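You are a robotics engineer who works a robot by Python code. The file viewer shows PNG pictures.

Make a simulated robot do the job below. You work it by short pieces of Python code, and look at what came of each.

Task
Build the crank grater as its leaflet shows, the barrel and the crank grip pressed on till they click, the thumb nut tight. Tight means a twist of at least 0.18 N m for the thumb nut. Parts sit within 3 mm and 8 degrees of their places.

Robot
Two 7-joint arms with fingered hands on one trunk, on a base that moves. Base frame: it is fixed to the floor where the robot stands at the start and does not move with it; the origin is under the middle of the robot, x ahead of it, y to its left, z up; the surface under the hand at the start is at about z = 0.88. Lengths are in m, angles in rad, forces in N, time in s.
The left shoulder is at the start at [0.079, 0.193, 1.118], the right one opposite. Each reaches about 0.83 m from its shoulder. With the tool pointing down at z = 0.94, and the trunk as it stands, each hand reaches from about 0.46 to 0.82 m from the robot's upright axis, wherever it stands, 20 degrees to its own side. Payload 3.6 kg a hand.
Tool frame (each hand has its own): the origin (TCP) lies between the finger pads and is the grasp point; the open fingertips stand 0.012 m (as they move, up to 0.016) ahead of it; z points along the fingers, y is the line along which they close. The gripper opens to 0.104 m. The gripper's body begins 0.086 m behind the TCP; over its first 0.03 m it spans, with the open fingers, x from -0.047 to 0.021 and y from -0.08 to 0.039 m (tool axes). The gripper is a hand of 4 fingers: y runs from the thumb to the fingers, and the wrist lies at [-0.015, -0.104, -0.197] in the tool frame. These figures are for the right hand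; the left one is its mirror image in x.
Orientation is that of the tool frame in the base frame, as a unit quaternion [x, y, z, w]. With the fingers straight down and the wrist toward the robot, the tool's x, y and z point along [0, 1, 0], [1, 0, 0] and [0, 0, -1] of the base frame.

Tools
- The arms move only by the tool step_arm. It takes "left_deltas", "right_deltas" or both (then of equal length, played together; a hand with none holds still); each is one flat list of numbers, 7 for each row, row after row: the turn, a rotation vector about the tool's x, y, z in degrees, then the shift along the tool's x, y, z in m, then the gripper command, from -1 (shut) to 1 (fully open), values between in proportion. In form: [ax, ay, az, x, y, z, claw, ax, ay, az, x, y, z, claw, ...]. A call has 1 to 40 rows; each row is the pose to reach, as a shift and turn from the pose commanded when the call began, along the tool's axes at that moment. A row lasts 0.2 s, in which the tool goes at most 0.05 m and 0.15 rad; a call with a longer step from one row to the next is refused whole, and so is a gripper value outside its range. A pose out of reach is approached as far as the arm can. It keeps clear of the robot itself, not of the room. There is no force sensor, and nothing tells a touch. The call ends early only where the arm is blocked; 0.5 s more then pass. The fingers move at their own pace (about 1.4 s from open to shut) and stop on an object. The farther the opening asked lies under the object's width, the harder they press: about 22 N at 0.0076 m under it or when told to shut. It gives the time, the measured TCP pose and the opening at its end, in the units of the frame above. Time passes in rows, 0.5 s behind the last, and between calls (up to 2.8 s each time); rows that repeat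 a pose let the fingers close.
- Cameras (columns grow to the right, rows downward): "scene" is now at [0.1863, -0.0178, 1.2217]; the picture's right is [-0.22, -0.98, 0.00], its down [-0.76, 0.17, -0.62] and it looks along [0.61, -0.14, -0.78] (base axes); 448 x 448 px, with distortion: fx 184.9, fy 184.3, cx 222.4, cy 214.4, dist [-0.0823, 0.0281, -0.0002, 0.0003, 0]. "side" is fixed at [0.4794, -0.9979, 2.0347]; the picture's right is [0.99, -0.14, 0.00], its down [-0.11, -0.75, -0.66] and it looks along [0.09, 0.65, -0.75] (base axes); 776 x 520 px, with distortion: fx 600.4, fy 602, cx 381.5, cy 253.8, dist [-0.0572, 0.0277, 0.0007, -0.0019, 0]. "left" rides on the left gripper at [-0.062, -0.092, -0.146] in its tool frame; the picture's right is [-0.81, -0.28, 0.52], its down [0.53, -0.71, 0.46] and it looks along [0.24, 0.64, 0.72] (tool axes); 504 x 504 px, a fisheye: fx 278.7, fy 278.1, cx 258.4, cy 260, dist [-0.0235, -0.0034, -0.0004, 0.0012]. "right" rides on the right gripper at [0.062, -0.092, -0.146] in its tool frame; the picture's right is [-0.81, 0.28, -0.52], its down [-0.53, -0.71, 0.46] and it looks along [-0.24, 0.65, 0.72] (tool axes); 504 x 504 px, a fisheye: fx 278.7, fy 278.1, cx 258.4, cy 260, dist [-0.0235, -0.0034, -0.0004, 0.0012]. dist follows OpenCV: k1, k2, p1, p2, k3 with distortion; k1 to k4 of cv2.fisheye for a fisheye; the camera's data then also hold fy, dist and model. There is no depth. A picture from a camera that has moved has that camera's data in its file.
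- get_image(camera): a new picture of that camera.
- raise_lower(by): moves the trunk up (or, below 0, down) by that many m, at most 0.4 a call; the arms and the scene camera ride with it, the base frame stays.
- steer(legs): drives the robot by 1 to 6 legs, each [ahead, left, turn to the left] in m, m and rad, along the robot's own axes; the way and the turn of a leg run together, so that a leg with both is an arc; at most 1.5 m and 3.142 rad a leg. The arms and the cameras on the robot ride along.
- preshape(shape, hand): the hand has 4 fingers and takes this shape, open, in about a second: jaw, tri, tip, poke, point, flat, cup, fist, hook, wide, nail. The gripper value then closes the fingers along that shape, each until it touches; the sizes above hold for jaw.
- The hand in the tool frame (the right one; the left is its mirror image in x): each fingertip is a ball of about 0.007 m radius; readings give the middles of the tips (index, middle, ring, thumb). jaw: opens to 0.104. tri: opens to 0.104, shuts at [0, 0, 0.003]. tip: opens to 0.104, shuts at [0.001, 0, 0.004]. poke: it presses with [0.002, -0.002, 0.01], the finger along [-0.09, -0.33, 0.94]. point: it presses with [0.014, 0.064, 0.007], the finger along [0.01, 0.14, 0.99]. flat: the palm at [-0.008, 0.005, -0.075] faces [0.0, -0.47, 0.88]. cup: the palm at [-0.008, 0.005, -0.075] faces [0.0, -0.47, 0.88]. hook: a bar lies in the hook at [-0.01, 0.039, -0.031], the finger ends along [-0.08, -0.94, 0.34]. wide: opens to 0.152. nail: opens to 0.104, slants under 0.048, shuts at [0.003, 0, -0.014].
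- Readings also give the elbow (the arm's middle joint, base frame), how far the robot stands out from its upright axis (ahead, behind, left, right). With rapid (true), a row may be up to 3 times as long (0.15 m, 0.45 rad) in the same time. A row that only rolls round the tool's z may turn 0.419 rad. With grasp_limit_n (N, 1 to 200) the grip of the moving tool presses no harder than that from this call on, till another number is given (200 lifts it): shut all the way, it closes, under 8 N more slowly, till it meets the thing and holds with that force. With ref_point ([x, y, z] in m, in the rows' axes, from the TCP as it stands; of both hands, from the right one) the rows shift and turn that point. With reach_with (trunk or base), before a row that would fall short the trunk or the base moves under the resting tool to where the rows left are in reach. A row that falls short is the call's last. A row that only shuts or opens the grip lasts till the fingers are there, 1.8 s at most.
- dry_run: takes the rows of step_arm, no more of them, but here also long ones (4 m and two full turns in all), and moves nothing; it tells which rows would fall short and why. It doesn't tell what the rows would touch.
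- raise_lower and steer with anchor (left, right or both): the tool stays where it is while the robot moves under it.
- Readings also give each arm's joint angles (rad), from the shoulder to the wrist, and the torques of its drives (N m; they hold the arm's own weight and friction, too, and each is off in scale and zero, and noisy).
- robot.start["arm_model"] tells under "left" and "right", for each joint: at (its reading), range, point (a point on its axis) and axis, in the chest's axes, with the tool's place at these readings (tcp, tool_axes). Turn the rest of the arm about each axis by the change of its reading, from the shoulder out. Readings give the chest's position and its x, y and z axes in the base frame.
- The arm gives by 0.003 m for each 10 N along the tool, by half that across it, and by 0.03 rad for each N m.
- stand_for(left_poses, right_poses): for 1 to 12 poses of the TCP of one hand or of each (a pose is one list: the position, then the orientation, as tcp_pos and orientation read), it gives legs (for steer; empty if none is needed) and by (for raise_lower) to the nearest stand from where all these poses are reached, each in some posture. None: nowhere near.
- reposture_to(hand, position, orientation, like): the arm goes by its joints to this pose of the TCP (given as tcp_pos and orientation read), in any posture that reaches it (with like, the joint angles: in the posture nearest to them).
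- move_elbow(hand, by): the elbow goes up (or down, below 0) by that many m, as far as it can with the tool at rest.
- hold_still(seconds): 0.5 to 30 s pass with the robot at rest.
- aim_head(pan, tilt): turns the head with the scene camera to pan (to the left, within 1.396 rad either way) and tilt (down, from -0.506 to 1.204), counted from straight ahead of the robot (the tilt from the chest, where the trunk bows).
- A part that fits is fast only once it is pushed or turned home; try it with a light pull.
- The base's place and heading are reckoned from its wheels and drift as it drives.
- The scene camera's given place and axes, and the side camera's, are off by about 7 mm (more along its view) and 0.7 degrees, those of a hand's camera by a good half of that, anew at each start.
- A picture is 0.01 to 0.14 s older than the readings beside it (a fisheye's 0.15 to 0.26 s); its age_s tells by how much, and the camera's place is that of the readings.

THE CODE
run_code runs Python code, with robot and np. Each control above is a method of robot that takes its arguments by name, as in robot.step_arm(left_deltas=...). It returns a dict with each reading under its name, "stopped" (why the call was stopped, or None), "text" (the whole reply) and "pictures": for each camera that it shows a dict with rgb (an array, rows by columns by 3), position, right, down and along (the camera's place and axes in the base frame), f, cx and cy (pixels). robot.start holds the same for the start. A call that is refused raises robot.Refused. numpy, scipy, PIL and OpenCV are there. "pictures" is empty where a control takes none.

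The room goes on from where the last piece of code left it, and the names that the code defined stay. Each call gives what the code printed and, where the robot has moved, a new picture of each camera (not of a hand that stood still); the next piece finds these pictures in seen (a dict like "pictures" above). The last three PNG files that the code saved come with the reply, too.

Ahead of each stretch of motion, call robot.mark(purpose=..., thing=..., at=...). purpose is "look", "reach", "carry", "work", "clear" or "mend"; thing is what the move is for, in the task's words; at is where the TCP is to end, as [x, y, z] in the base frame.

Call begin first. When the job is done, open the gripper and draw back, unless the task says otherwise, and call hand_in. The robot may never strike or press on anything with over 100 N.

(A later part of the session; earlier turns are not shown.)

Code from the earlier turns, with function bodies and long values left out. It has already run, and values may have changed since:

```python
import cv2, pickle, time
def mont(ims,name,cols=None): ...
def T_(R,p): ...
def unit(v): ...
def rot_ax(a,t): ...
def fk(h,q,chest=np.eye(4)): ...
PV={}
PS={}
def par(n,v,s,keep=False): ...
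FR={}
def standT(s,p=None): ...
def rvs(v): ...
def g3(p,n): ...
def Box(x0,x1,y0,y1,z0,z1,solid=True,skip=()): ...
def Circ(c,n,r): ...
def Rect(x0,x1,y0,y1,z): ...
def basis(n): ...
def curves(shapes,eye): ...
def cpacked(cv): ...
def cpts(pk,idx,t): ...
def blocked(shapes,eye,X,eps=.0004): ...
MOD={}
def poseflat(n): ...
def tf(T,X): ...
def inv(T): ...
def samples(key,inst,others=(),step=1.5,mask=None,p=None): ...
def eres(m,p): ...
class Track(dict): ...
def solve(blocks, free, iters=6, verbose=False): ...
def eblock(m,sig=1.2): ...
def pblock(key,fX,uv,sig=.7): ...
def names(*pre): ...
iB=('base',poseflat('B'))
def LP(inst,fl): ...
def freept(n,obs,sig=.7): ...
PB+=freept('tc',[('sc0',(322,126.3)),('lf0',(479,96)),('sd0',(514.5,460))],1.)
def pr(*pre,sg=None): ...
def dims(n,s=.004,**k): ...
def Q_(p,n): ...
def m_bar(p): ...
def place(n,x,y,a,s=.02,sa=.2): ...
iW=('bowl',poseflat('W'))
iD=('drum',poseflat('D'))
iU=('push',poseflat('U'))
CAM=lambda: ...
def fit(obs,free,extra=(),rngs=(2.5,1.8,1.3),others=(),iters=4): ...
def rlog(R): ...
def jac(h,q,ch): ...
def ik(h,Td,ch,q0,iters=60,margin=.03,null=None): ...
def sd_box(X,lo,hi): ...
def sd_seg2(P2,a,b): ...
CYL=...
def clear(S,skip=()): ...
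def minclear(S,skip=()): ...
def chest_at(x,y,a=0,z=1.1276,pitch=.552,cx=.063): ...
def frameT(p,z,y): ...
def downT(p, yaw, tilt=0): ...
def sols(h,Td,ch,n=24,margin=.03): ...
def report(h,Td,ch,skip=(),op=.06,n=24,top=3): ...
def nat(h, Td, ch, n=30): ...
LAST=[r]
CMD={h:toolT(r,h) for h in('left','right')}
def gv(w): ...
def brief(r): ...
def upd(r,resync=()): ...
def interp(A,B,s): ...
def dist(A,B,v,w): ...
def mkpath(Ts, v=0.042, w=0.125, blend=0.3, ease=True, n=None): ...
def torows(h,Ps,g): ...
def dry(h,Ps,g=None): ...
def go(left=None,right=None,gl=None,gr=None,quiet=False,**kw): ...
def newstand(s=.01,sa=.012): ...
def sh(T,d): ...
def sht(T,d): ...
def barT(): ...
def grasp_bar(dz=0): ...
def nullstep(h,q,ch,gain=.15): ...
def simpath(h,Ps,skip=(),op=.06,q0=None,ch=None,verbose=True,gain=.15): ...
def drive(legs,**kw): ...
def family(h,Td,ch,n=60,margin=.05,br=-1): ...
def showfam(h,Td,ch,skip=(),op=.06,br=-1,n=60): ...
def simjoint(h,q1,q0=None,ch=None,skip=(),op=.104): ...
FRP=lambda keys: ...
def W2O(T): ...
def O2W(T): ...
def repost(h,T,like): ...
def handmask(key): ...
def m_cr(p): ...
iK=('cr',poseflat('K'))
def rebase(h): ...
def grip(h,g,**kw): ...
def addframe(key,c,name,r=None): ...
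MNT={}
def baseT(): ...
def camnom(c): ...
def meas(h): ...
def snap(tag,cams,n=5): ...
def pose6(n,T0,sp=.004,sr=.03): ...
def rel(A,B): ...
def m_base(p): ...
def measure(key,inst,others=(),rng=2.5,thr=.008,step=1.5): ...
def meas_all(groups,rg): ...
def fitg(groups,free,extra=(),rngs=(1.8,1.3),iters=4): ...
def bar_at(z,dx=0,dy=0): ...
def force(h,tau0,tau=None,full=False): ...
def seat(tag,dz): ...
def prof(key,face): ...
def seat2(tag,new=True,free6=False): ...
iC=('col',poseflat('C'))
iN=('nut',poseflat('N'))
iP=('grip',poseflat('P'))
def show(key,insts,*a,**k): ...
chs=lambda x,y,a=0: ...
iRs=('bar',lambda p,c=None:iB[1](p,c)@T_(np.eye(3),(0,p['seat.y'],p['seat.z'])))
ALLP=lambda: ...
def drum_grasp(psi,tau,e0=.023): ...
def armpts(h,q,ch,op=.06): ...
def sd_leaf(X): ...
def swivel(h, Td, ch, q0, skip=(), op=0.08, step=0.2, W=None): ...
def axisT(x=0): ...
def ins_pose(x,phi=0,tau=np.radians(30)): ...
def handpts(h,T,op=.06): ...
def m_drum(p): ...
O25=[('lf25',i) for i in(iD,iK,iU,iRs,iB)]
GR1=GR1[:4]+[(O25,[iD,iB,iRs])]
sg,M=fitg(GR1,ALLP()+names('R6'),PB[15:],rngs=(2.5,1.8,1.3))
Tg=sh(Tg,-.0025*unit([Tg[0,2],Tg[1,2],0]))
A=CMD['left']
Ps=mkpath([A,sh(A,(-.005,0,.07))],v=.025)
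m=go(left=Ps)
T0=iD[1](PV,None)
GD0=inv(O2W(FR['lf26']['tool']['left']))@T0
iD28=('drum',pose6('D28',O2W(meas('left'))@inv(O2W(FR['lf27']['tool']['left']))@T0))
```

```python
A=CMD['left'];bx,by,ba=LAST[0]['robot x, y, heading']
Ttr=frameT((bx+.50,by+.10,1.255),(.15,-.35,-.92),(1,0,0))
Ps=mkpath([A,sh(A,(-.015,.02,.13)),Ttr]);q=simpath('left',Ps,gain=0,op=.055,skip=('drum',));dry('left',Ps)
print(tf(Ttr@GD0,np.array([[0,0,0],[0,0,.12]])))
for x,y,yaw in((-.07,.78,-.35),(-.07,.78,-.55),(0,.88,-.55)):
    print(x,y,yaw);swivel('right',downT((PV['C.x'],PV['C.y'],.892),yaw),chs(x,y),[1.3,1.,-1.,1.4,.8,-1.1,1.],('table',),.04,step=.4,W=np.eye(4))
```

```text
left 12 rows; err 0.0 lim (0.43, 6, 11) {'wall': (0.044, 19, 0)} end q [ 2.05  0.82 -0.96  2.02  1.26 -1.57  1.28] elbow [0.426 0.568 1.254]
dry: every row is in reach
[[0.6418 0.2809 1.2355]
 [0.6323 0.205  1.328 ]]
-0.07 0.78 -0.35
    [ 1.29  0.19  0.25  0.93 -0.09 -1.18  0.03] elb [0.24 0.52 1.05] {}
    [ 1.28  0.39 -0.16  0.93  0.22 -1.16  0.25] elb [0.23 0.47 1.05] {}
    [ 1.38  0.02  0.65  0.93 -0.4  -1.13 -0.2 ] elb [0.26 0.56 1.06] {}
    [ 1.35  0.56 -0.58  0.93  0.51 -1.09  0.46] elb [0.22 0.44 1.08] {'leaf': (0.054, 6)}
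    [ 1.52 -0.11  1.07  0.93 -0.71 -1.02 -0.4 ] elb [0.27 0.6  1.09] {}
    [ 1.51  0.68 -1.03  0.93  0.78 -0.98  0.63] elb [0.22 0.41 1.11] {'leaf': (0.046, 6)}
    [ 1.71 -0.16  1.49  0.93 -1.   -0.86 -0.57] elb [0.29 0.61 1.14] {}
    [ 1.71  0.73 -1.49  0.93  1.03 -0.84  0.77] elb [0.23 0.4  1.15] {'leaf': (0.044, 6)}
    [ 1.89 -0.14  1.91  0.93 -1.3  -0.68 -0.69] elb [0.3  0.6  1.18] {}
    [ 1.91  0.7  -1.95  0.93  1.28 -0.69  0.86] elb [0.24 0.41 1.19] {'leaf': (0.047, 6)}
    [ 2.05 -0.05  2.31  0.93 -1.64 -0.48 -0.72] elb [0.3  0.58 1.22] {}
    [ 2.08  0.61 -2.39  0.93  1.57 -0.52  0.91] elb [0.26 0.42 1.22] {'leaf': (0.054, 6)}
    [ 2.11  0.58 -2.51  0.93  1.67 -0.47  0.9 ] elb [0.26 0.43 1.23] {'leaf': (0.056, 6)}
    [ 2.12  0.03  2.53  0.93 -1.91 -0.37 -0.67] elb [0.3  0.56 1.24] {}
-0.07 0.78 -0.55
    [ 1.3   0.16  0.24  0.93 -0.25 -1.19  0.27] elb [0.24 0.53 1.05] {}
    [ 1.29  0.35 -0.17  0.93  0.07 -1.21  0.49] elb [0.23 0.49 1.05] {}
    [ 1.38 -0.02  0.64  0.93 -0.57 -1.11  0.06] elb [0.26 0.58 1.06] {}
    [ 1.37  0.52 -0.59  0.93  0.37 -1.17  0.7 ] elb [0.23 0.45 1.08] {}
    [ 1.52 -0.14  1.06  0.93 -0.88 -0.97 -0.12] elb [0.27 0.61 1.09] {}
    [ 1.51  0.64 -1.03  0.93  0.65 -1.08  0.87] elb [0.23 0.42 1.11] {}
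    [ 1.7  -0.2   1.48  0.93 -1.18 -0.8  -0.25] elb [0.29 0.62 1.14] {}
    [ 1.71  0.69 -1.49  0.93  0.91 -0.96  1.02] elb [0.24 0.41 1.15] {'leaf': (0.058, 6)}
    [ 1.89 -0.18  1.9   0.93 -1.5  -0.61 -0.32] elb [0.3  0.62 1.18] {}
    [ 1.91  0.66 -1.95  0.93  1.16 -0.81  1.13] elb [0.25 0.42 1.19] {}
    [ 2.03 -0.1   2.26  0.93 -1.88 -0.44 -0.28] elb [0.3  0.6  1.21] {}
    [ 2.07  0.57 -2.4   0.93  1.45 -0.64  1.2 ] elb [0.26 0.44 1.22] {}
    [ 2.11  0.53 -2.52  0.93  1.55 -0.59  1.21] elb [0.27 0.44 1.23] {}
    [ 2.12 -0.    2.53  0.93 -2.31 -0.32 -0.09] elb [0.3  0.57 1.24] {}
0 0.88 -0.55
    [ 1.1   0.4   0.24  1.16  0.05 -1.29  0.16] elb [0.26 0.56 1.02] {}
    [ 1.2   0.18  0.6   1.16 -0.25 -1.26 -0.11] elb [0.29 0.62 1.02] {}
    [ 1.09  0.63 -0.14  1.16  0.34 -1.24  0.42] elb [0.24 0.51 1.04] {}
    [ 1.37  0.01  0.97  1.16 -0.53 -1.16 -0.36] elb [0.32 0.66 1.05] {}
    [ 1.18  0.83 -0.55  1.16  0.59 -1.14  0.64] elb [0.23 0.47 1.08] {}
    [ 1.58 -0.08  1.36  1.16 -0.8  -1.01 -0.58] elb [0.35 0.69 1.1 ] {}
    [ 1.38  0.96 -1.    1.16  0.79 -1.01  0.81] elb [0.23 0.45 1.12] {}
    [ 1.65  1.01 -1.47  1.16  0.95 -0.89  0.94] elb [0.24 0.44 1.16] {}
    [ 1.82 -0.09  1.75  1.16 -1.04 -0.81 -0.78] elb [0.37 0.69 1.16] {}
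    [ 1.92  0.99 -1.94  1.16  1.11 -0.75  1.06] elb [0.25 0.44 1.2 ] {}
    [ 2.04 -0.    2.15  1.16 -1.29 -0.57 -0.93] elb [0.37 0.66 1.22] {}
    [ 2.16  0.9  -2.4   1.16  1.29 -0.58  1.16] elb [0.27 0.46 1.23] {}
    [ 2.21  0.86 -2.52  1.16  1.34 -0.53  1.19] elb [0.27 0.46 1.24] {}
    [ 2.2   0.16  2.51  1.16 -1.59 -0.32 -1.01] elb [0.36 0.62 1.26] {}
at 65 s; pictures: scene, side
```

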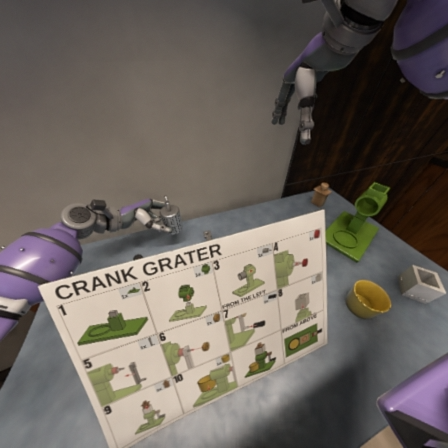

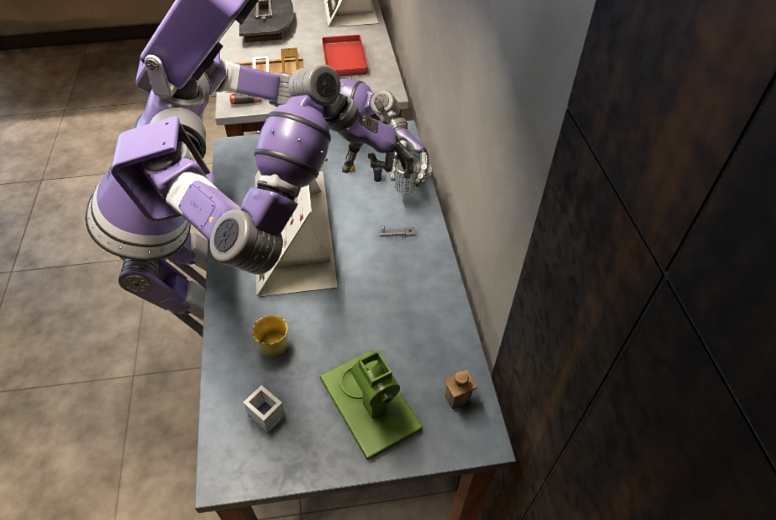

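```python
m=go(left=Ps)
robot.mark(purpose="reach",thing="red collar",at=[0.616,0.41,0.892])
r=drive([[-0.22,0.07,0.0],[0.0,0.545,0.0]])
snap(29,['right','scene','left'])
```

```text
left t 67.3 pos [0.6452, 0.2661, 1.2569] off(tool,mm) [-0.1  4.7 -1.3] deg [-0.04 -0.26  0.18] w 0.0432 q [2.046, 0.806, -0.946, 2.004, 1.257, -1.574, 1.267] elb [0.4286, 0.5658, 1.2543] chest [0.1783, 0.1642, 1.2272]
t 73.7 stopped None base [-0.0701, 0.7623, -0.01] chest [-0.0275, 0.7639, 1.2281]
  left [0.4397, 0.8548, 1.2579] [0.691, 0.695, -0.079, 0.182] w 0.0427 q [2.044, 0.806, -0.946, 2.002, 1.258, -1.573, 1.265] elb [0.2262, 1.1599, 1.2534]
  right [0.3902, 0.4795, 1.2422] [0.778, 0.628, 0.003, -0.001] w 0.1017 q [2.213, 1.105, -1.08, 1.979, 1.377, -1.84, 0.967] elb [0.1355, 0.3002, 1.2715]
at 74 s; pictures: scene, right, left, side
```

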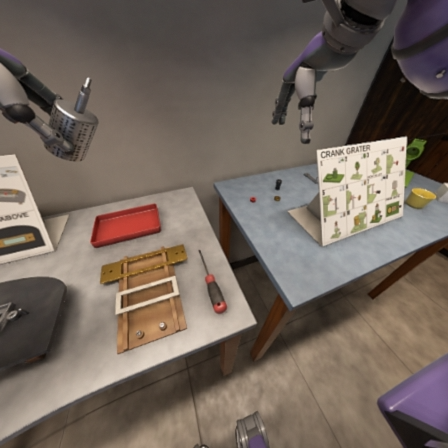

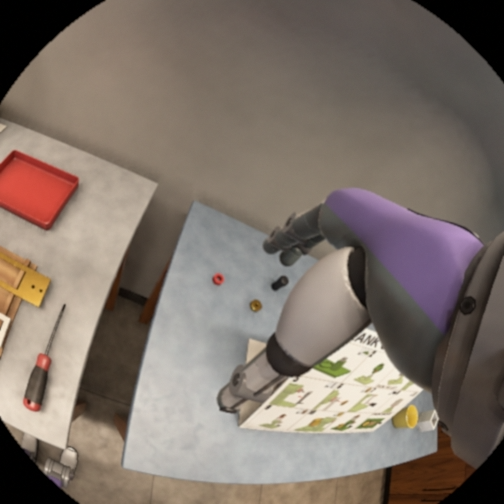

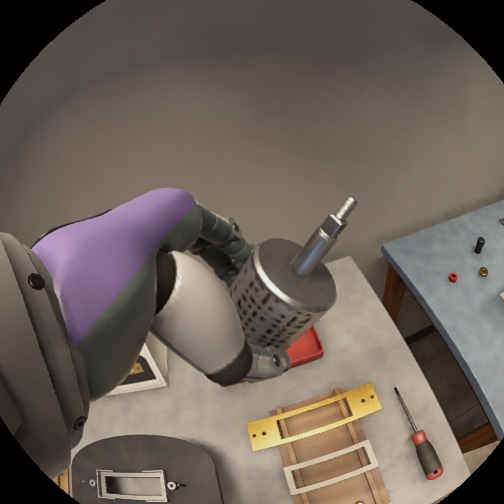

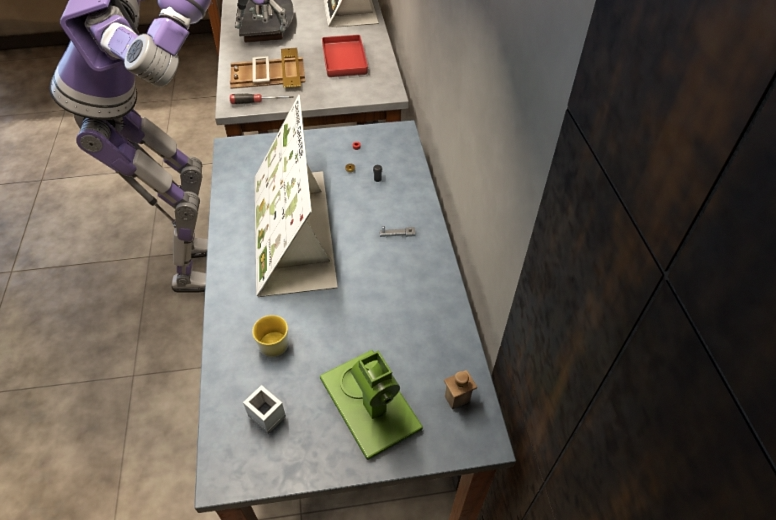

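```python
top=lambda n,m:(lambda p:np.array([p[n+'.x'],p[n+'.y'],p['tz']+p[m+'.h']]))
pb=[pblock('rt29',top('C','col'),(217.5,278.5),1),pblock('rt29',top('N','nut'),(255.5,305),1),pblock('rt29',top('W','bowl'),(408,417),1.5),pblock('lf29',top('C','col'),(452.5,276.5),1),pblock('lf29',top('N','nut'),(483.5,271),1),pblock('sc29',top('W','bowl'),(424,193),1.5)]
PS['s5.x']=(PS['s5.x'][0],.03);PS['s5.y']=(PS['s5.y'][0],.03)
solve(pb,names('s5'),10);pr('s5')
O29=[('rt29',i) for i in(iC,iN,iP,iW)]+[('lf29',i) for i in(iC,iN,iP)]+[('sc29',i) for i in(iW,iP)]
sg,M=fit(O29,names('s5'),rngs=(2.5,1.5));pr('s5',sg=sg)
mont([show(k,[i],s=250,pad=6) for k,i in O29],'a.png',5)
CYL.pop('drum')
def col_grasp(dz=0,yaw=-.5): return W2O(downT((PV['C.x'],PV['C.y'],PV['tz']+.0112+dz),yaw))
CMD['right']=meas('right');A=CMD['right'];Tp=col_grasp(.045)
Ps=mkpath([A,sh(Tp,(-.04,.03,.15)),Tp]);q=simpath('right',Ps,gain=0,op=.05);dry('right',Ps)
simpath('right',mkpath([Tp,col_grasp()]),gain=0,q0=q,op=.04)
```

```text
s5.x=0.0043, s5.y=0.0106, s5.a=0.0073, s5.z=0.0000
s5.x=0.0016±0.0006, s5.y=0.0123±0.0005, s5.a=0.0034±0.0017, s5.z=0.0001±0.0003
right 12 rows; err 0.0 lim (0.2, 6, 0) {'table': (0.04, 10, 11)} end q [ 1.72  0.71 -1.36  1.01  0.88 -1.06  0.92] elbow [0.233 0.386 1.16 ]
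dry: every row is in reach
right 2 rows; err 0.0 lim (0.89, 4, 1) {'table': (-0.005, 10, 1)} end q [ 1.65  0.67 -1.37  0.93  0.86 -0.97  0.94] elbow [0.235 0.396 1.141]
at 74 s; pictures: scene, side, a.png
```

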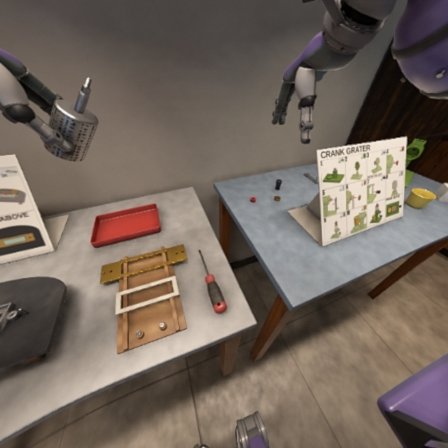

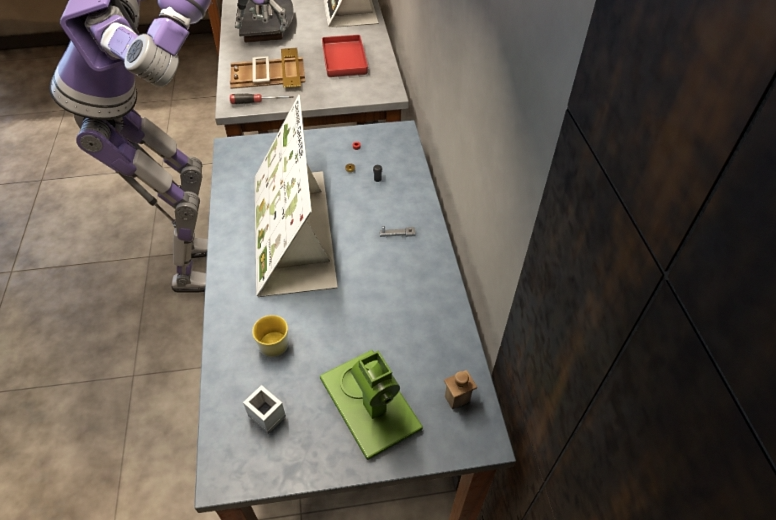

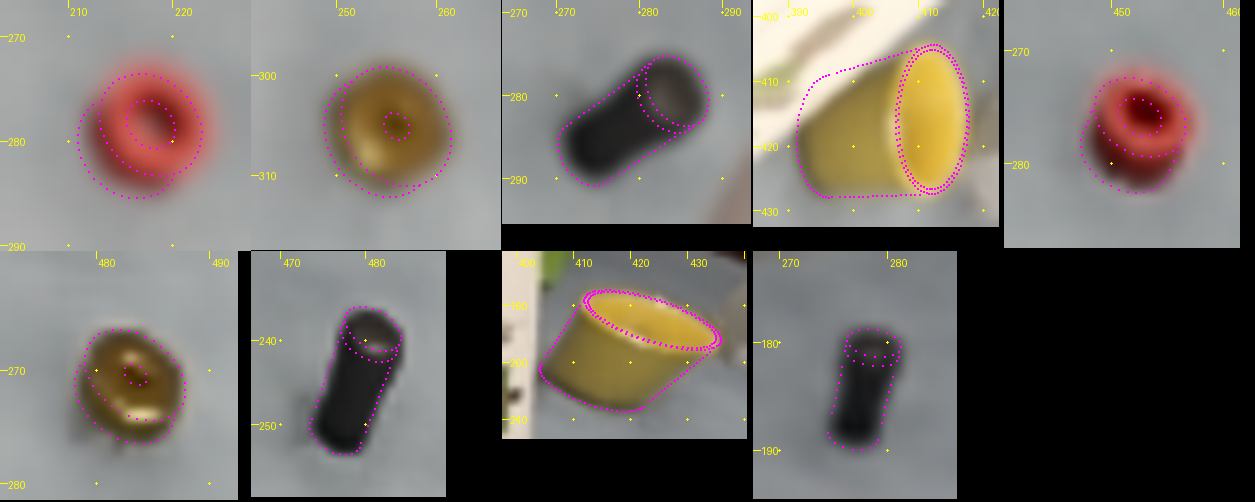

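```python
Tp=col_grasp(.035);Ps=mkpath([A,sh(Tp,(-.04,.03,.15)),Tp])
m=go(right=Ps,gr=gv(.046));snap(30,['right','left','scene','side']);print(rel(CMD['right'],meas('right')),m['right_fingertips'])
mont([show('rt30',[i],s=500,pad=15) for i in(iC,iN,iP)],'a.png',3)
```

```text
right t 76.5 pos [0.6149, 0.3966, 0.9262] off(tool,mm) [-0.8 -0.9  0.4] deg [ 0.1   0.06 -0.18] w 0.0458 q [1.682, 0.702, -1.328, 0.997, 0.859, -1.049, 0.916] elb [0.2333, 0.3851, 1.1532] chest [-0.0283, 0.7638, 1.2287]
[-2.6 -0.2 -0.1 -0.  -0.  -0.2] [[0.009, 0.0297, 0.0039], [-0.0097, 0.0305, 0.0047], [-0.025, -0.0077, -0.0546], [0.0, -0.0301, 0.0036]]
at 76 s; pictures: scene, right, side, a.png
```

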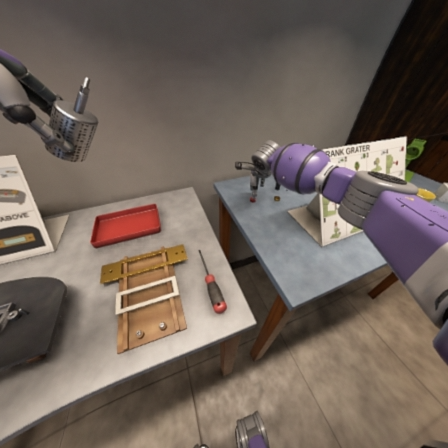

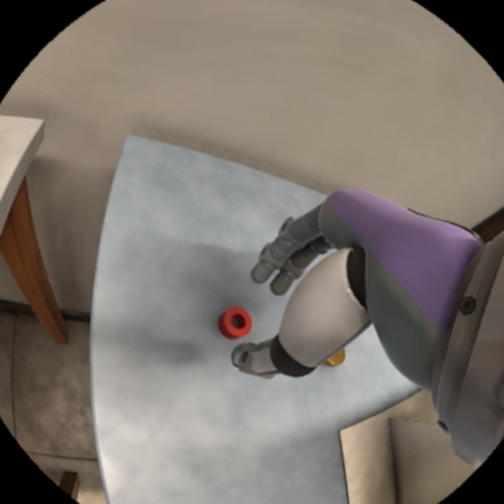

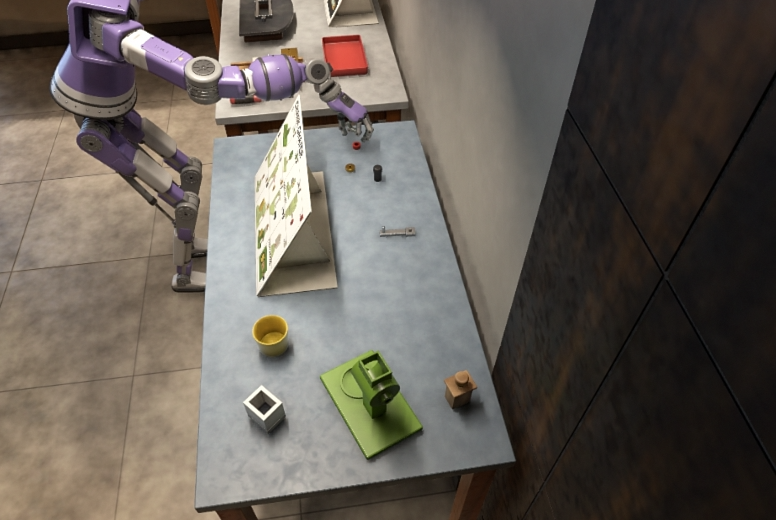

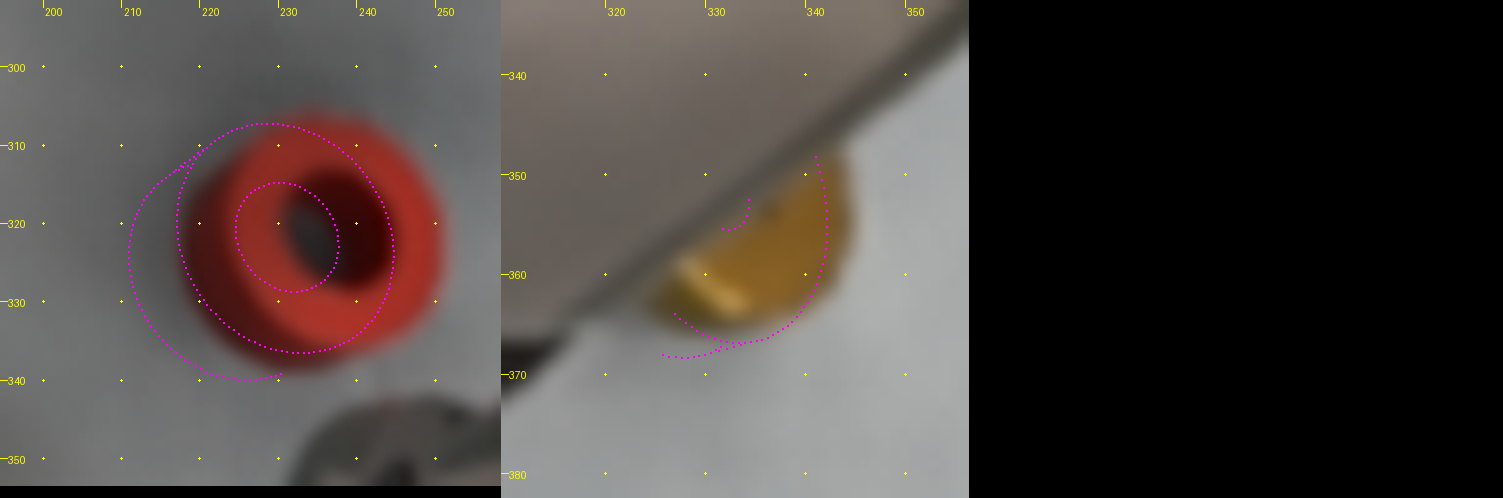

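```python
dims('tab',x0=.192,x1=.811,y0=-.584,y1=.512,s=.01);par('tab.a',0,.005)
MOD['tab']=lambda p:(lambda q:[Rect(q('x0'),q('x1'),q('y0'),q('y1'),0)])(Q_(p,'tab'))
iT=('tab',lambda p,c=None:T_(rot_ax((0,0,1),p['tab.a']),(0,0,p['tz'])))
LA=np.arctan2(.148,.265)
MOD['leaf']=lambda p:[Box(-.002,.004,-.112,.315,0,.305)]
iL=('leaf',lambda p,c=None:T_(rot_ax((0,1,0),LA),(.316,0,.882)))
pb=[pblock('rt30',top('C','col'),(237.5,321),.5),pblock('rt29',top('C','col'),(218.2,277.8),.4),pblock('lf29',top('C','col'),(452.7,275.5),.4),pblock('lf22',top('C','col'),(305.2,347),.4),pblock('sd0',top('C','col'),(355.9,144),.4),pblock('lf3',top('C','col'),(186.7,404.3),.4)]
solve(pb,names('C'),10);pr('C');print([b[0](PV).round(1) for b in pb])
mont([show(k,[iT],box=(0,0,FR[k]['rgb'].shape[1],FR[k]['rgb'].shape[0]),s=1.3,others=[iL],grid=0) for k in('rt30','rt29','lf29','sc29','lf22','rt6')],'a.png',3)
```

```text
C.x=0.6165, C.y=0.4089, C.a=0.0000
[array([-11.4,   0.3]), array([-0. ,  1.3]), array([-0.3,  0.4]), array([ 0.1, -0.6]), array([ 1.5, -0.2]), array([ 0.5, -0.3])]
at 76 s; pictures: a.png
```

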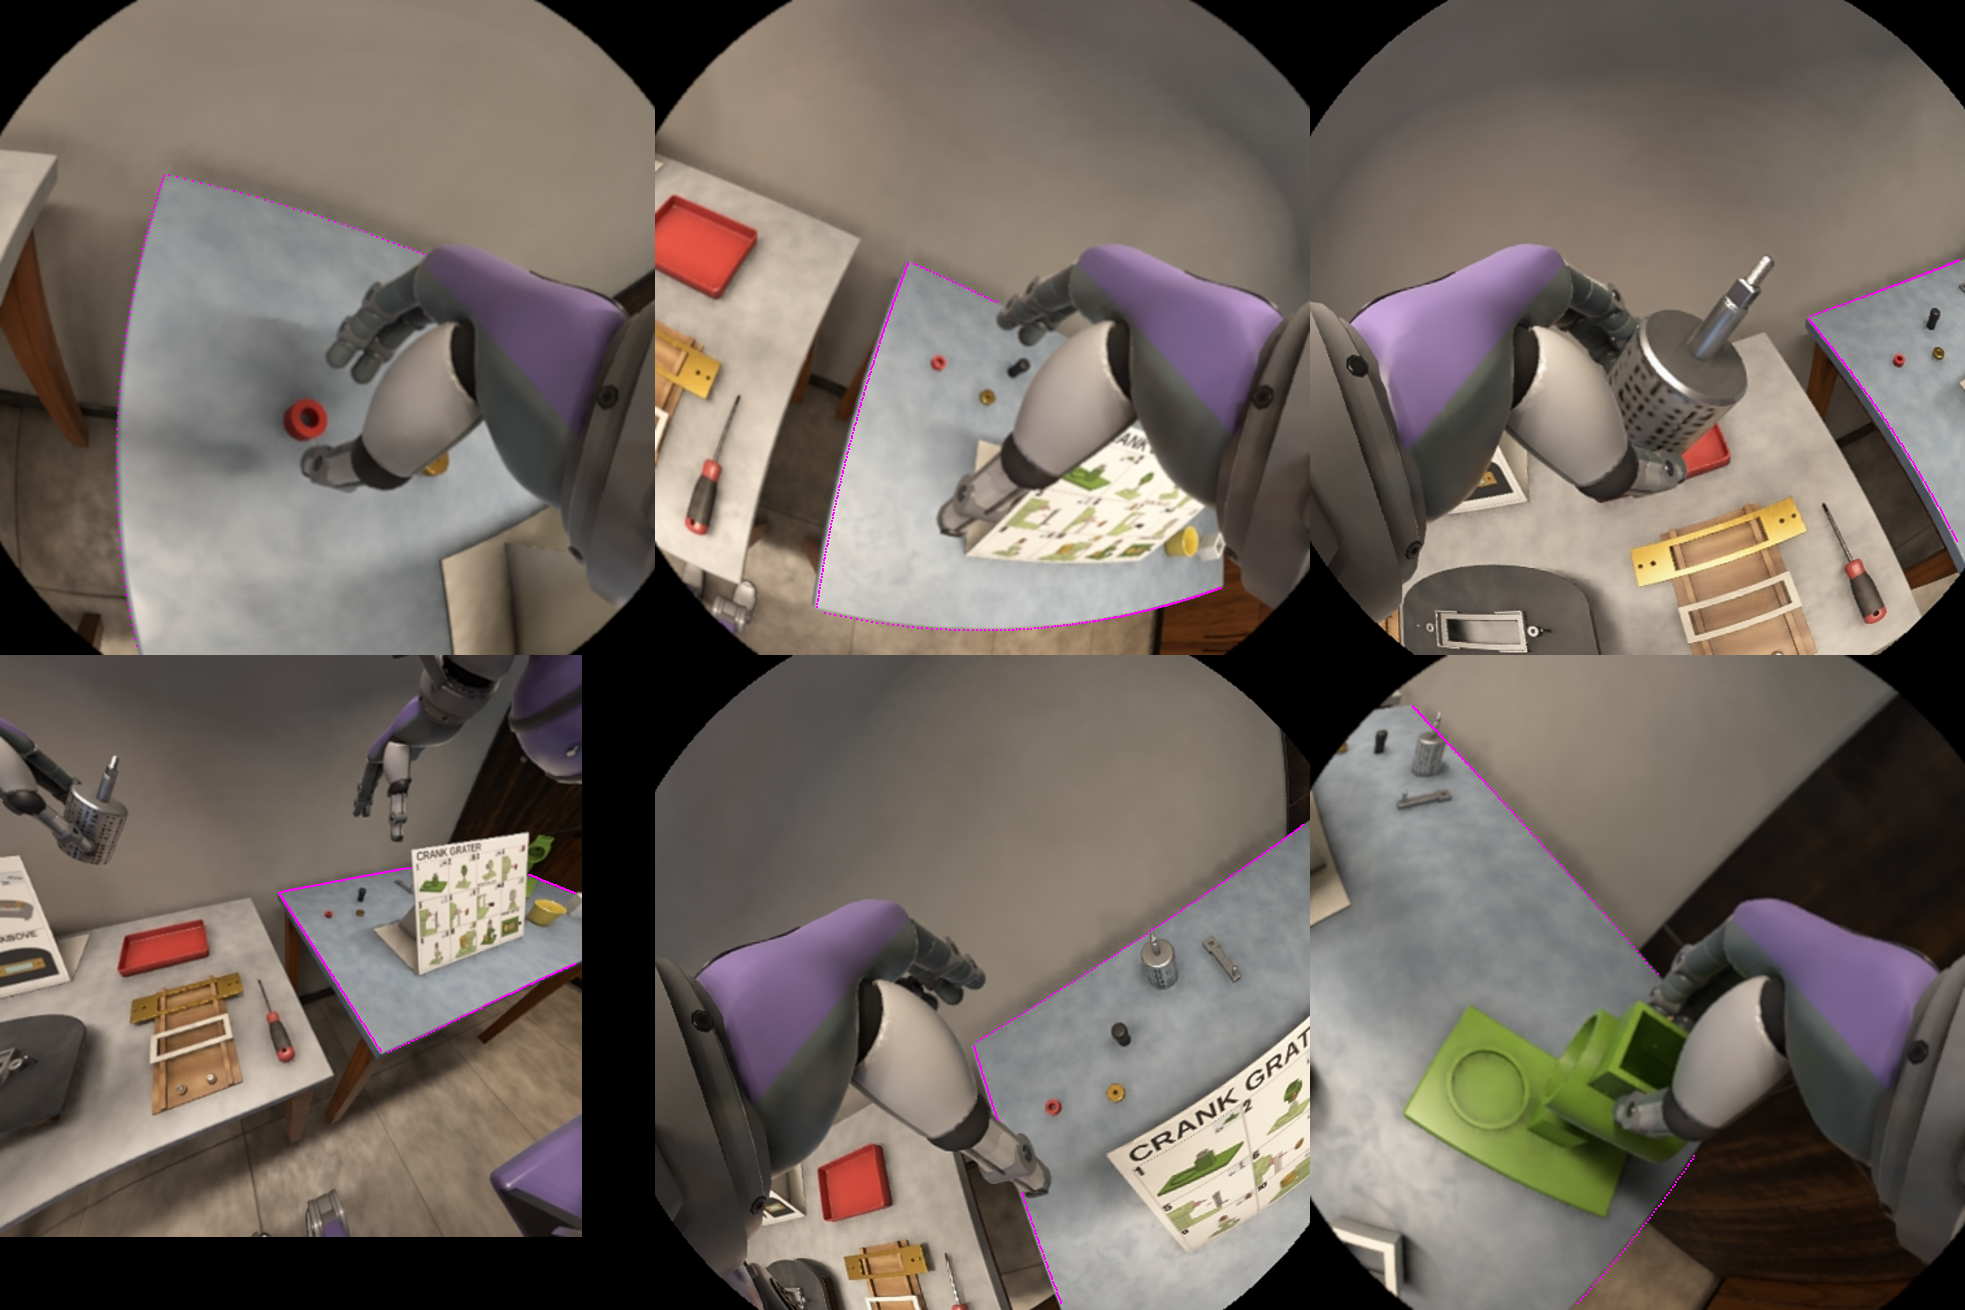

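```python
pbC=[(lambda p,f=b[0]:f(p),None) for b in pb]
TK=['rt30','rt29','lf29','sc29','lf22','rt22','rt6','rt4','rt0','rt3','lf3','lf0','sc3','sc22','lf24','rt24','lf25','rt21']
OT=[(k,iT) for k in TK]
_measure=measure
def measure(key,inst,others=(),rng=2.5,thr=.008,step=1.5):
    return _measure(key,inst,others,rng,thr,6. if inst[0]=='tab' else step)
ALLP2=ALLP;ALLP=lambda:ALLP2()+names('tab')
GR2=GR1[:5]+[(O29,[iL]),(OT,[iL,iB,iRs])]
t=time.time();sg,M=fitg(GR2,ALLP()+names('R6'),PB[15:]+pbC,rngs=(3,2));print(time.time()-t)
print([b[0](PV).round(1) for b in pb]);pr('left','right',sg=sg);pr('tz','tab','s5','C','col','N','nut',sg=sg);pr('rt30','rt29','rt4','rt6')
print([(m['key'],len(m['I']),round(float(np.median(abs(eres(m,PV)))),2)) for m in M if m['inst'][0]=='tab'])
mont([show('rt30',[i],s=500,pad=15) for i in(iC,iN)]+[show('rt30',[iT],box=(80,110,180,210),s=5)],'a.png',3)
```

```text
31.59140181541443
[array([-0.6, -0.4]), array([1.1, 0.6]), array([0.6, 0.2]), array([-0. ,  0.2]), array([ 0.5, -0.5]), array([0.2, 0.4])]
left.r0=-0.0052±0.0011, left.t0=0.0016±0.0010, left.r1=0.0055±0.0014, left.t1=-0.0000±0.0011, left.r2=0.0002±0.0011, left.t2=0.0027±0.0012, left.f=0.0024±0.0013, right.r0=-0.0005±0.0010, right.t0=-0.0004±0.0008, right.r1=-0.0002±0.0009, right.t1=0.0024±0.0009, right.r2=-0.0057±0.0010, right.t2=0.0007±0.0009, right.f=0.0004±0.0009
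tz=0.8797±0.0009, col.r=0.0113±0.0004, col.h=0.0120±0.0006, col.ri=0.0056±0.0006, nut.r=0.0141±0.0004, nut.h=0.0122±0.0008, nut.ri=0.0033±0.0006, C.x=0.6151±0.0014, C.y=0.4094±0.0012, C.a=0.0000±0.0000, N.x=0.5853±0.0013, N.y=0.3107±0.0012, N.a=0.0000±0.0000, nut.h0=0.0051±0.0011, s5.x=0.0034±0.0011, s5.y=0.0155±0.0012, s5.a=0.0092±0.0015, s5.z=0.0001±0.0003, tab.x0=0.1917±0.0011, tab.x1=0.8102±0.0011, tab.y0=-0.5827±0.0011, tab.y1=0.5158±0.0016, tab.a=0.0019±0.0014
rt4.r0=0.0006, rt4.t0=0.0004, rt4.r1=0.0005, rt4.t1=-0.0003, rt4.r2=-0.0001, rt4.t2=0.0002, rt6.r0=0.0002, rt6.t0=-0.0003, rt6.r1=-0.0008, rt6.t1=0.0000, rt6.r2=-0.0004, rt6.t2=-0.0002, rt29.r0=-0.0011, rt29.t0=0.0004, rt29.r1=0.0020, rt29.t1=0.0002, rt29.r2=-0.0003, rt29.t2=-0.0000, rt30.r0=-0.0001, rt30.t0=-0.0007, rt30.r1=-0.0014, rt30.t1=-0.0001, rt30.r2=0.0004, rt30.t2=-0.0002
[('rt30', 65, 0.23), ('rt29', 106, 0.33), ('lf29', 50, 0.12), ('sc29', 70, 0.1), ('lf22', 71, 0.11), ('rt22', 69, 0.09), ('rt6', 72, 0.17), ('rt4', 45, 0.3), ('rt0', 77, 0.22), ('rt3', 79, 0.24), ('lf3', 73, 0.14), ('lf0', 74, 0.2), ('sc3', 136, 0.35), ('sc22', 177, 0.12), ('lf24', 60, 0.14), ('rt24', 62, 0.12), ('lf25', 75, 0.22), ('rt21', 66, 0.19)]
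at 76 s; pictures: a.png
```

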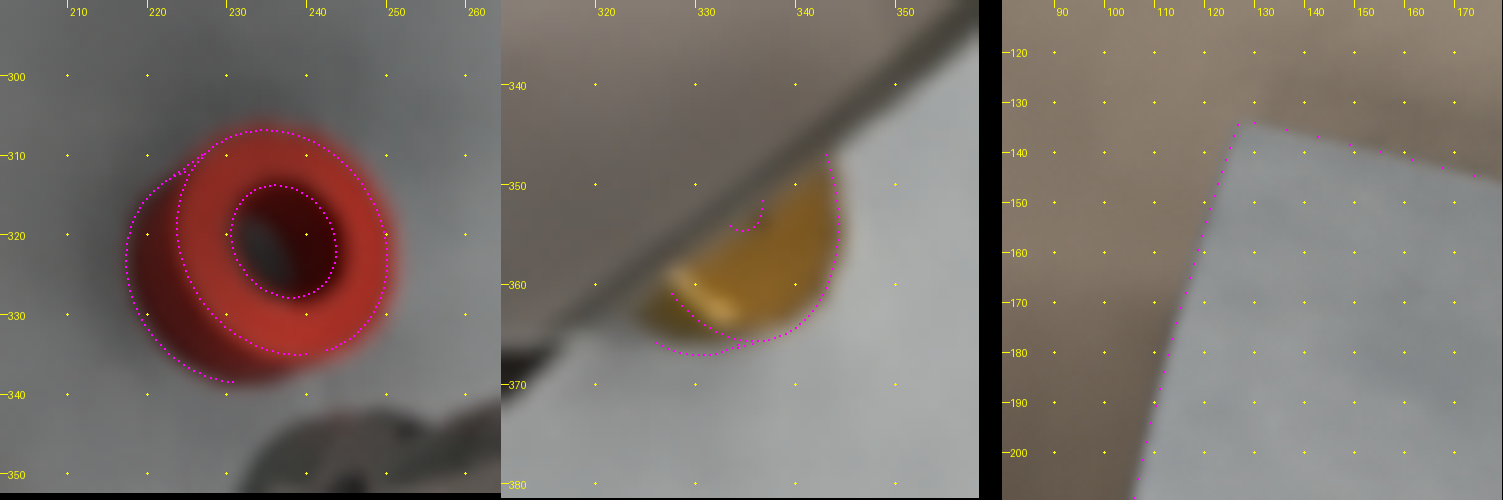

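```python
def toolW(key):
    c=FR[key];return standT(c['stand'])@camnom(c)@T_(rvs(g3(PV,key+'.r')),g3(PV,key+'.t'))@inv(MNT[c['name']])
def via(key,Tw):
    # a pose in the world as the readings would give it, using this picture's own correction
    c=FR[key];return camnom(c)@inv(MNT[c['name']])@inv(toolW(key))@Tw
def clear(S,skip=()):
    X=S[:,:3];D=dict(leaf=sd_leaf(X),wall=.84-X[:,0],table=sd_box(X,(.19,-.583,.845),(.811,.516,.880)))
    for n,(x,y,rr,z) in CYL.items():
        a=np.hypot(X[:,0]-x,X[:,1]-y)-rr;b=X[:,2]-z;D[n]=np.hypot(np.maximum(a,0),np.maximum(b,0))+np.minimum(np.maximum(a,b),0)
    return {k:(round(float((v-S[:,3]).min()),3),int((v-S[:,3]).argmin())) for k,v in D.items() if k not in skip}
sg,M=fit([('rt30',iC)],names('C','col'),extra=pbC,rngs=(2,1.5));pr('C','col')
Tg=via('rt30',downT((PV['C.x'],PV['C.y'],PV['tz']+.0115),-.5));print(rel(CMD['right'],Tg))
m=go(right=mkpath([CMD['right'],sh(Tg,(0,0,.012)),Tg],v=.012),gr=gv(.04));print(rel(Tg,meas('right')),m['right_joint torques'])
snap(31,['right']);FR['rt31']['mask']=[]
show('rt31',[iC],s=600,pad=30,name='a.png')
```

```text
col.r=0.0118, col.h=0.0119, col.ri=0.0060, C.x=0.6151, C.y=0.4089, C.a=0.0000
[-4.4  2.4 35.1 -0.  -0.1  0.3]
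right t 77.7 pos [0.6163, 0.3917, 0.8925] off(tool,mm) [-0.   0.3 -1.1] deg [-0.02  0.17 -0.12] w 0.0403 q [1.627, 0.665, -1.326, 0.916, 0.834, -0.974, 0.92] elb [0.2343, 0.3937, 1.1365] chest [-0.0283, 0.7638, 1.2287]
[-0.3  0.7 -0.9 -0.1  0.1  0.1] [17.32, 2.93, 4.03, 0.74, -0.58, 0.43, -0.1]
at 78 s; pictures: scene, right, side, a.png
```

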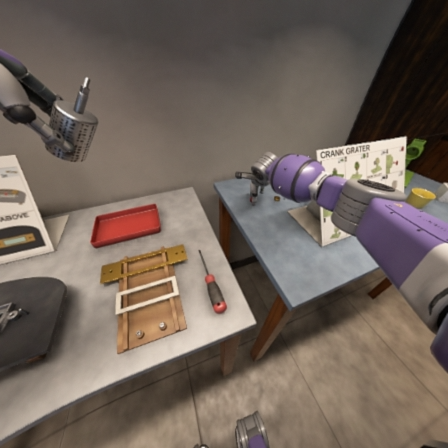

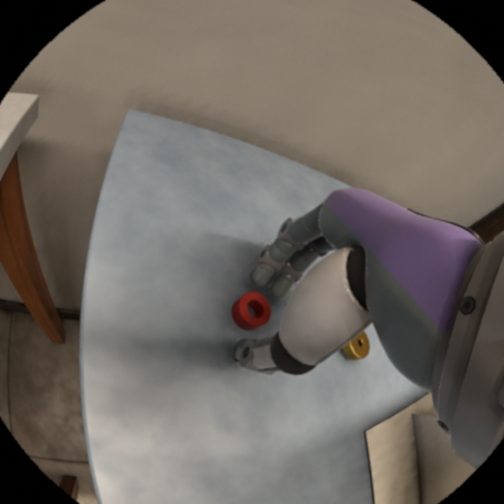

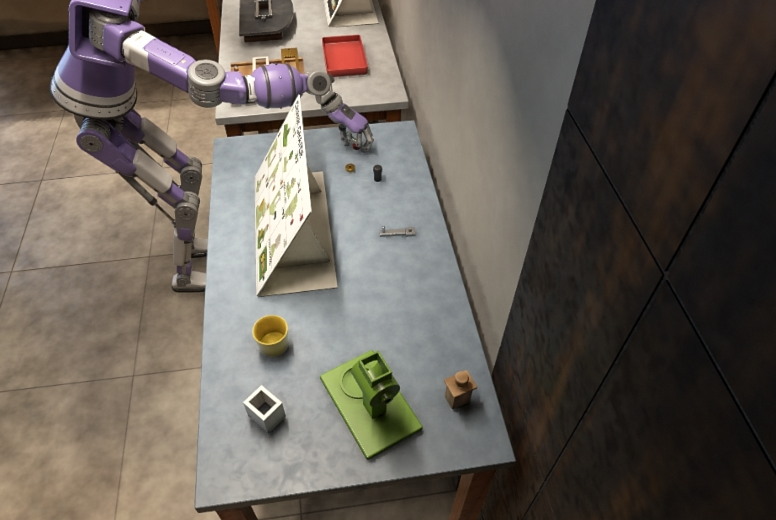

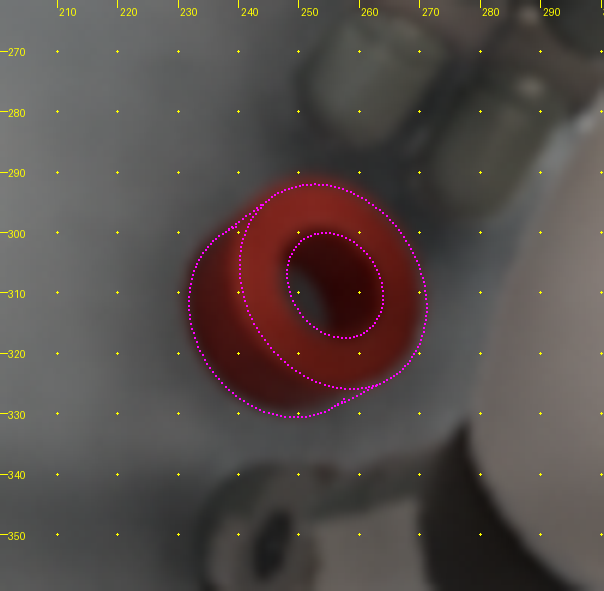

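```python
m=grip('right',-1,grasp_limit_n=12);print(m['right_fingertips'])
robot.mark(purpose="carry",thing="red collar",at=[0.578,-0.492,1.016])
A=CMD['right'];m=go(right=mkpath([A,sh(A,(0,0,.04))],v=.015));print(m['right_fingertips'])
snap(32,['right']);FR['rt32']['mask']=[]
GC0=inv(toolW('rt31'))@iC[1](PV,None);print(GC0)
iC32=('col',pose6('C32',toolW('rt32')@GC0))
show('rt32',[iC32],s=600,pad=30,name='a.png',gamma=.7)
```

```text
right t 79.6 pos [0.6162, 0.3913, 0.8926] off(tool,mm) [-0.4  0.4 -1.2] deg [-0.02  0.17 -0.12] w 0.0152 q [1.627, 0.665, -1.326, 0.916, 0.834, -0.974, 0.92] elb [0.2324, 0.3945, 1.138] chest [-0.0283, 0.7638, 1.2287]
[[0.0091, 0.0169, 0.0042], [-0.0077, 0.0124, 0.0036], [-0.0248, -0.007, -0.0605], [0.0002, -0.0142, 0.0026]]
right t 81.1 pos [0.6168, 0.3923, 0.9308] off(tool,mm) [0.8 0.4 0.6] deg [-0.02  0.17 -0.12] w 0.0152 q [1.709, 0.707, -1.358, 0.991, 0.88, -1.047, 0.922] elb [0.2321, 0.3871, 1.1567] chest [-0.0277, 0.7629, 1.2266]
[[0.0091, 0.0169, 0.0042], [-0.0077, 0.0124, 0.0036], [-0.0248, -0.0045, -0.0655], [0.0002, -0.0142, 0.0026]]
[[ 0.4813  0.8765  0.0007  0.0012]
 [ 0.8765 -0.4813  0.0017 -0.001 ]
 [ 0.0018 -0.0002 -1.      0.0127]
 [ 0.      0.      0.      1.    ]]
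at 81 s; pictures: scene, right, side, a.png
```

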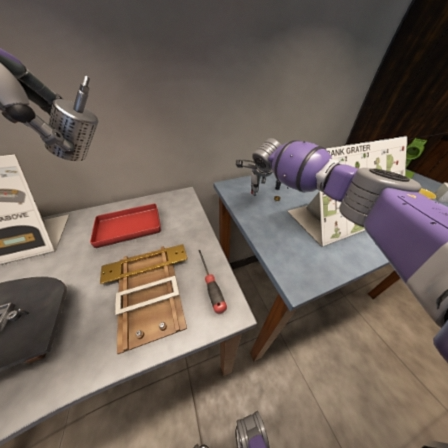

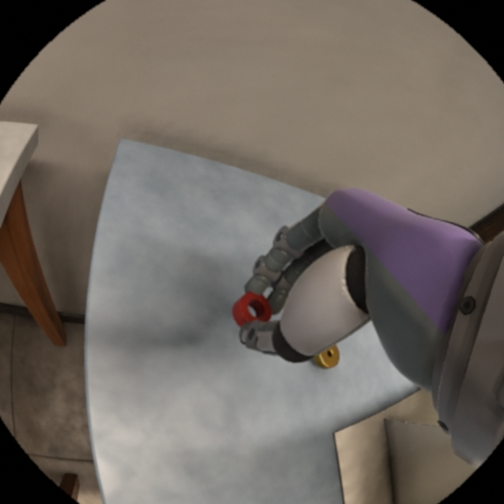

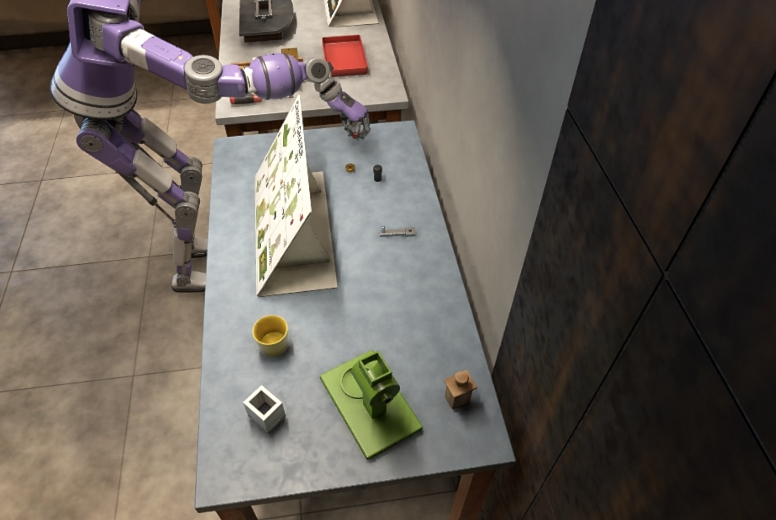

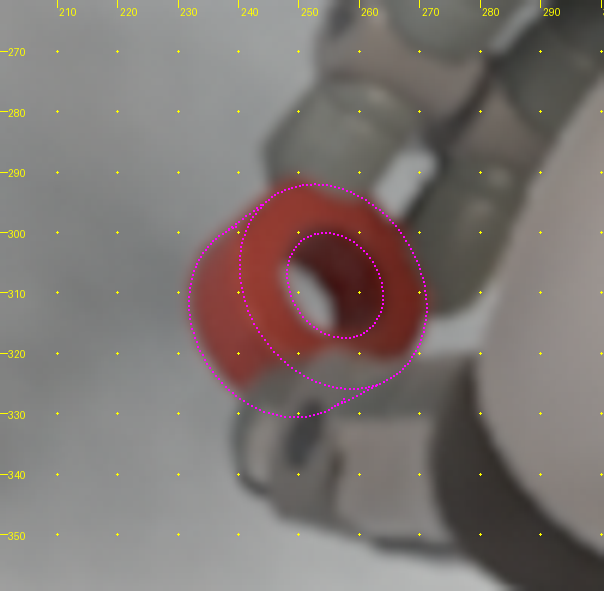

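```python
def crank_side(x,roll=0):
    # right tool on the shaft's axis, fingers toward the barrel; roll 0: wrist toward the robot, +90 deg: wrist up
    A=axisT(x);T=frameT(A[:3,3],-A[:3,0],A[:3,1]);T[:3,:3]=T[:3,:3]@rot_ax((0,0,1),roll);return T
def mouth_side(x,y=0,roll=0,z=0):
    A=axisT(x)@T_(np.eye(3),(0,y,z));T=frameT(A[:3,3],A[:3,0],A[:3,1]);T[:3,:3]=T[:3,:3]@rot_ax((0,0,1),roll);return T
print(crank_side(.07,np.pi/2)@[-.015,-.104,-.197,1])
WS=(.035,-.80,.5);chw=chs(*WS);I4=np.eye(4)
def best(h,T,ch,q0,skip=('post',),op=.04):
    q,e=ik(h,T,ch,q0);S=armpts(h,q,ch,op);print('  ',h,round(e,4),q.round(2),fk(h,q,ch)[1][3].round(2),{k:v for k,v in clear(S,skip).items() if v[0]<.06});return q
q=[1.2,.8,-.8,1.6,-.3,-1.,1.]
for x,ro in((.13,0),(.06,0),(.08,-.5),(.08,-1.),(.08,-1.4),(.08,.8),(.08,1.57),(.08,2.)):
    print(x,ro,end='');q=best('right',crank_side(x,ro),chw,q)
q=[1.9,.9,-1.4,1.7,1.3,-1.5,.8]
for x in(-.14,-.055): print('ins',x,end='');q=best('left',ins_pose(x),chw,q)
for x,y,ro in((-.085,0,0),(-.035,0,0),(-.025,.029,0),(-.085,0,-.6),(-.035,0,-.6)): print('mouth',x,ro,end='');q=best('left',mouth_side(x,y,ro),chw,q)
bx,by,ba=LAST[0]['robot x, y, heading'];A=CMD['right']
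TtrR=frameT((bx+.47,by-.25,1.245),(.1,.45,-.9),(1,0,0))
Ps=mkpath([A,sh(A,(-.05,.03,.14)),TtrR]);q=simpath('right',Ps,gain=0,op=.03);dry('right',Ps)
```

```text
[ 0.6367 -0.6917  1.1199  1.    ]
0.13 0   right 0.0 [ 0.89  0.52 -0.5   1.49  1.92 -0.43  0.33] [ 0.38 -0.99  0.98] {}
0.06 0   right 0.0 [ 0.99  0.43 -0.67  1.46  1.79 -0.29  0.47] [ 0.39 -0.96  0.99] {}
0.08 -0.5   right 0.0 [ 0.87  0.12 -0.18  1.23  2.08 -0.75 -0.59] [ 0.34 -0.89  0.95] {}
0.08 -1.0   right 0.0 [ 1.05  0.01  0.    0.8   2.22 -1.22 -1.28] [ 0.36 -0.84  0.99] {}
0.08 -1.4   right 0.0183 [ 1.39  0.02  0.    0.14  2.26 -1.66 -1.85] [ 0.42 -0.81  1.07] {}
0.08 0.8   right 0.1068 [ 1.67  0.06 -0.56  0.06  1.8  -1.14  0.64] [ 0.45 -0.8   1.14] {'table': (0.048, 17), 'push': (0.012, 13)}
0.08 1.57   right 0.0581 [ 1.78  0.05 -0.73  0.06  1.68 -1.5   1.49] [ 0.45 -0.79  1.18] {}
0.08 2.0   right 0.022 [ 1.78  0.05 -0.73  0.06  1.7  -1.68  1.86] [ 0.45 -0.79  1.18] {}
ins -0.14   left 0.0 [ 1.95  0.6  -1.59  1.51  0.74 -1.4   0.7 ] [ 0.16 -0.34  1.21] {}
ins -0.055   left 0.0 [ 1.94  0.41 -1.59  1.47  0.73 -1.51  0.81] [ 0.21 -0.37  1.21] {}
mouth -0.085 0   left 0.0 [ 1.25  0.58 -0.67  0.84  2.49 -1.03 -0.14] [ 0.11 -0.36  1.05] {'leaf': (0.054, 8), 'bowl': (0.007, 8)}
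mouth -0.035 0   left 0.0 [ 1.2   0.56 -0.7   1.01  2.47 -0.87 -0.09] [ 0.11 -0.37  1.04] {'hop': (0.051, 6), 'bowl': (0.007, 8)}
mouth -0.025 0   left 0.0 [ 1.3   0.45 -0.71  0.8   2.45 -0.94 -0.14] [ 0.15 -0.38  1.05] {'hop': (0.042, 6), 'bowl': (0.008, 8)}
mouth -0.085 -0.6   left 0.0 [ 1.44  0.71 -1.01  0.95  2.36 -0.99  0.62] [ 0.1  -0.33  1.1 ] {'leaf': (0.058, 8)}
mouth -0.035 -0.6   left 0.0 [ 1.42  0.7  -1.06  1.11  2.31 -0.85  0.72] [ 0.1  -0.34  1.1 ] {}
right 12 rows; err 0.0 lim (0.53, 4, 11) {} end q [ 2.01  1.31 -0.95  1.99  1.64 -1.33  0.9 ] elbow [0.086 0.273 1.239]
dry: every row is in reach
at 81 s; pictures: scene, side
```

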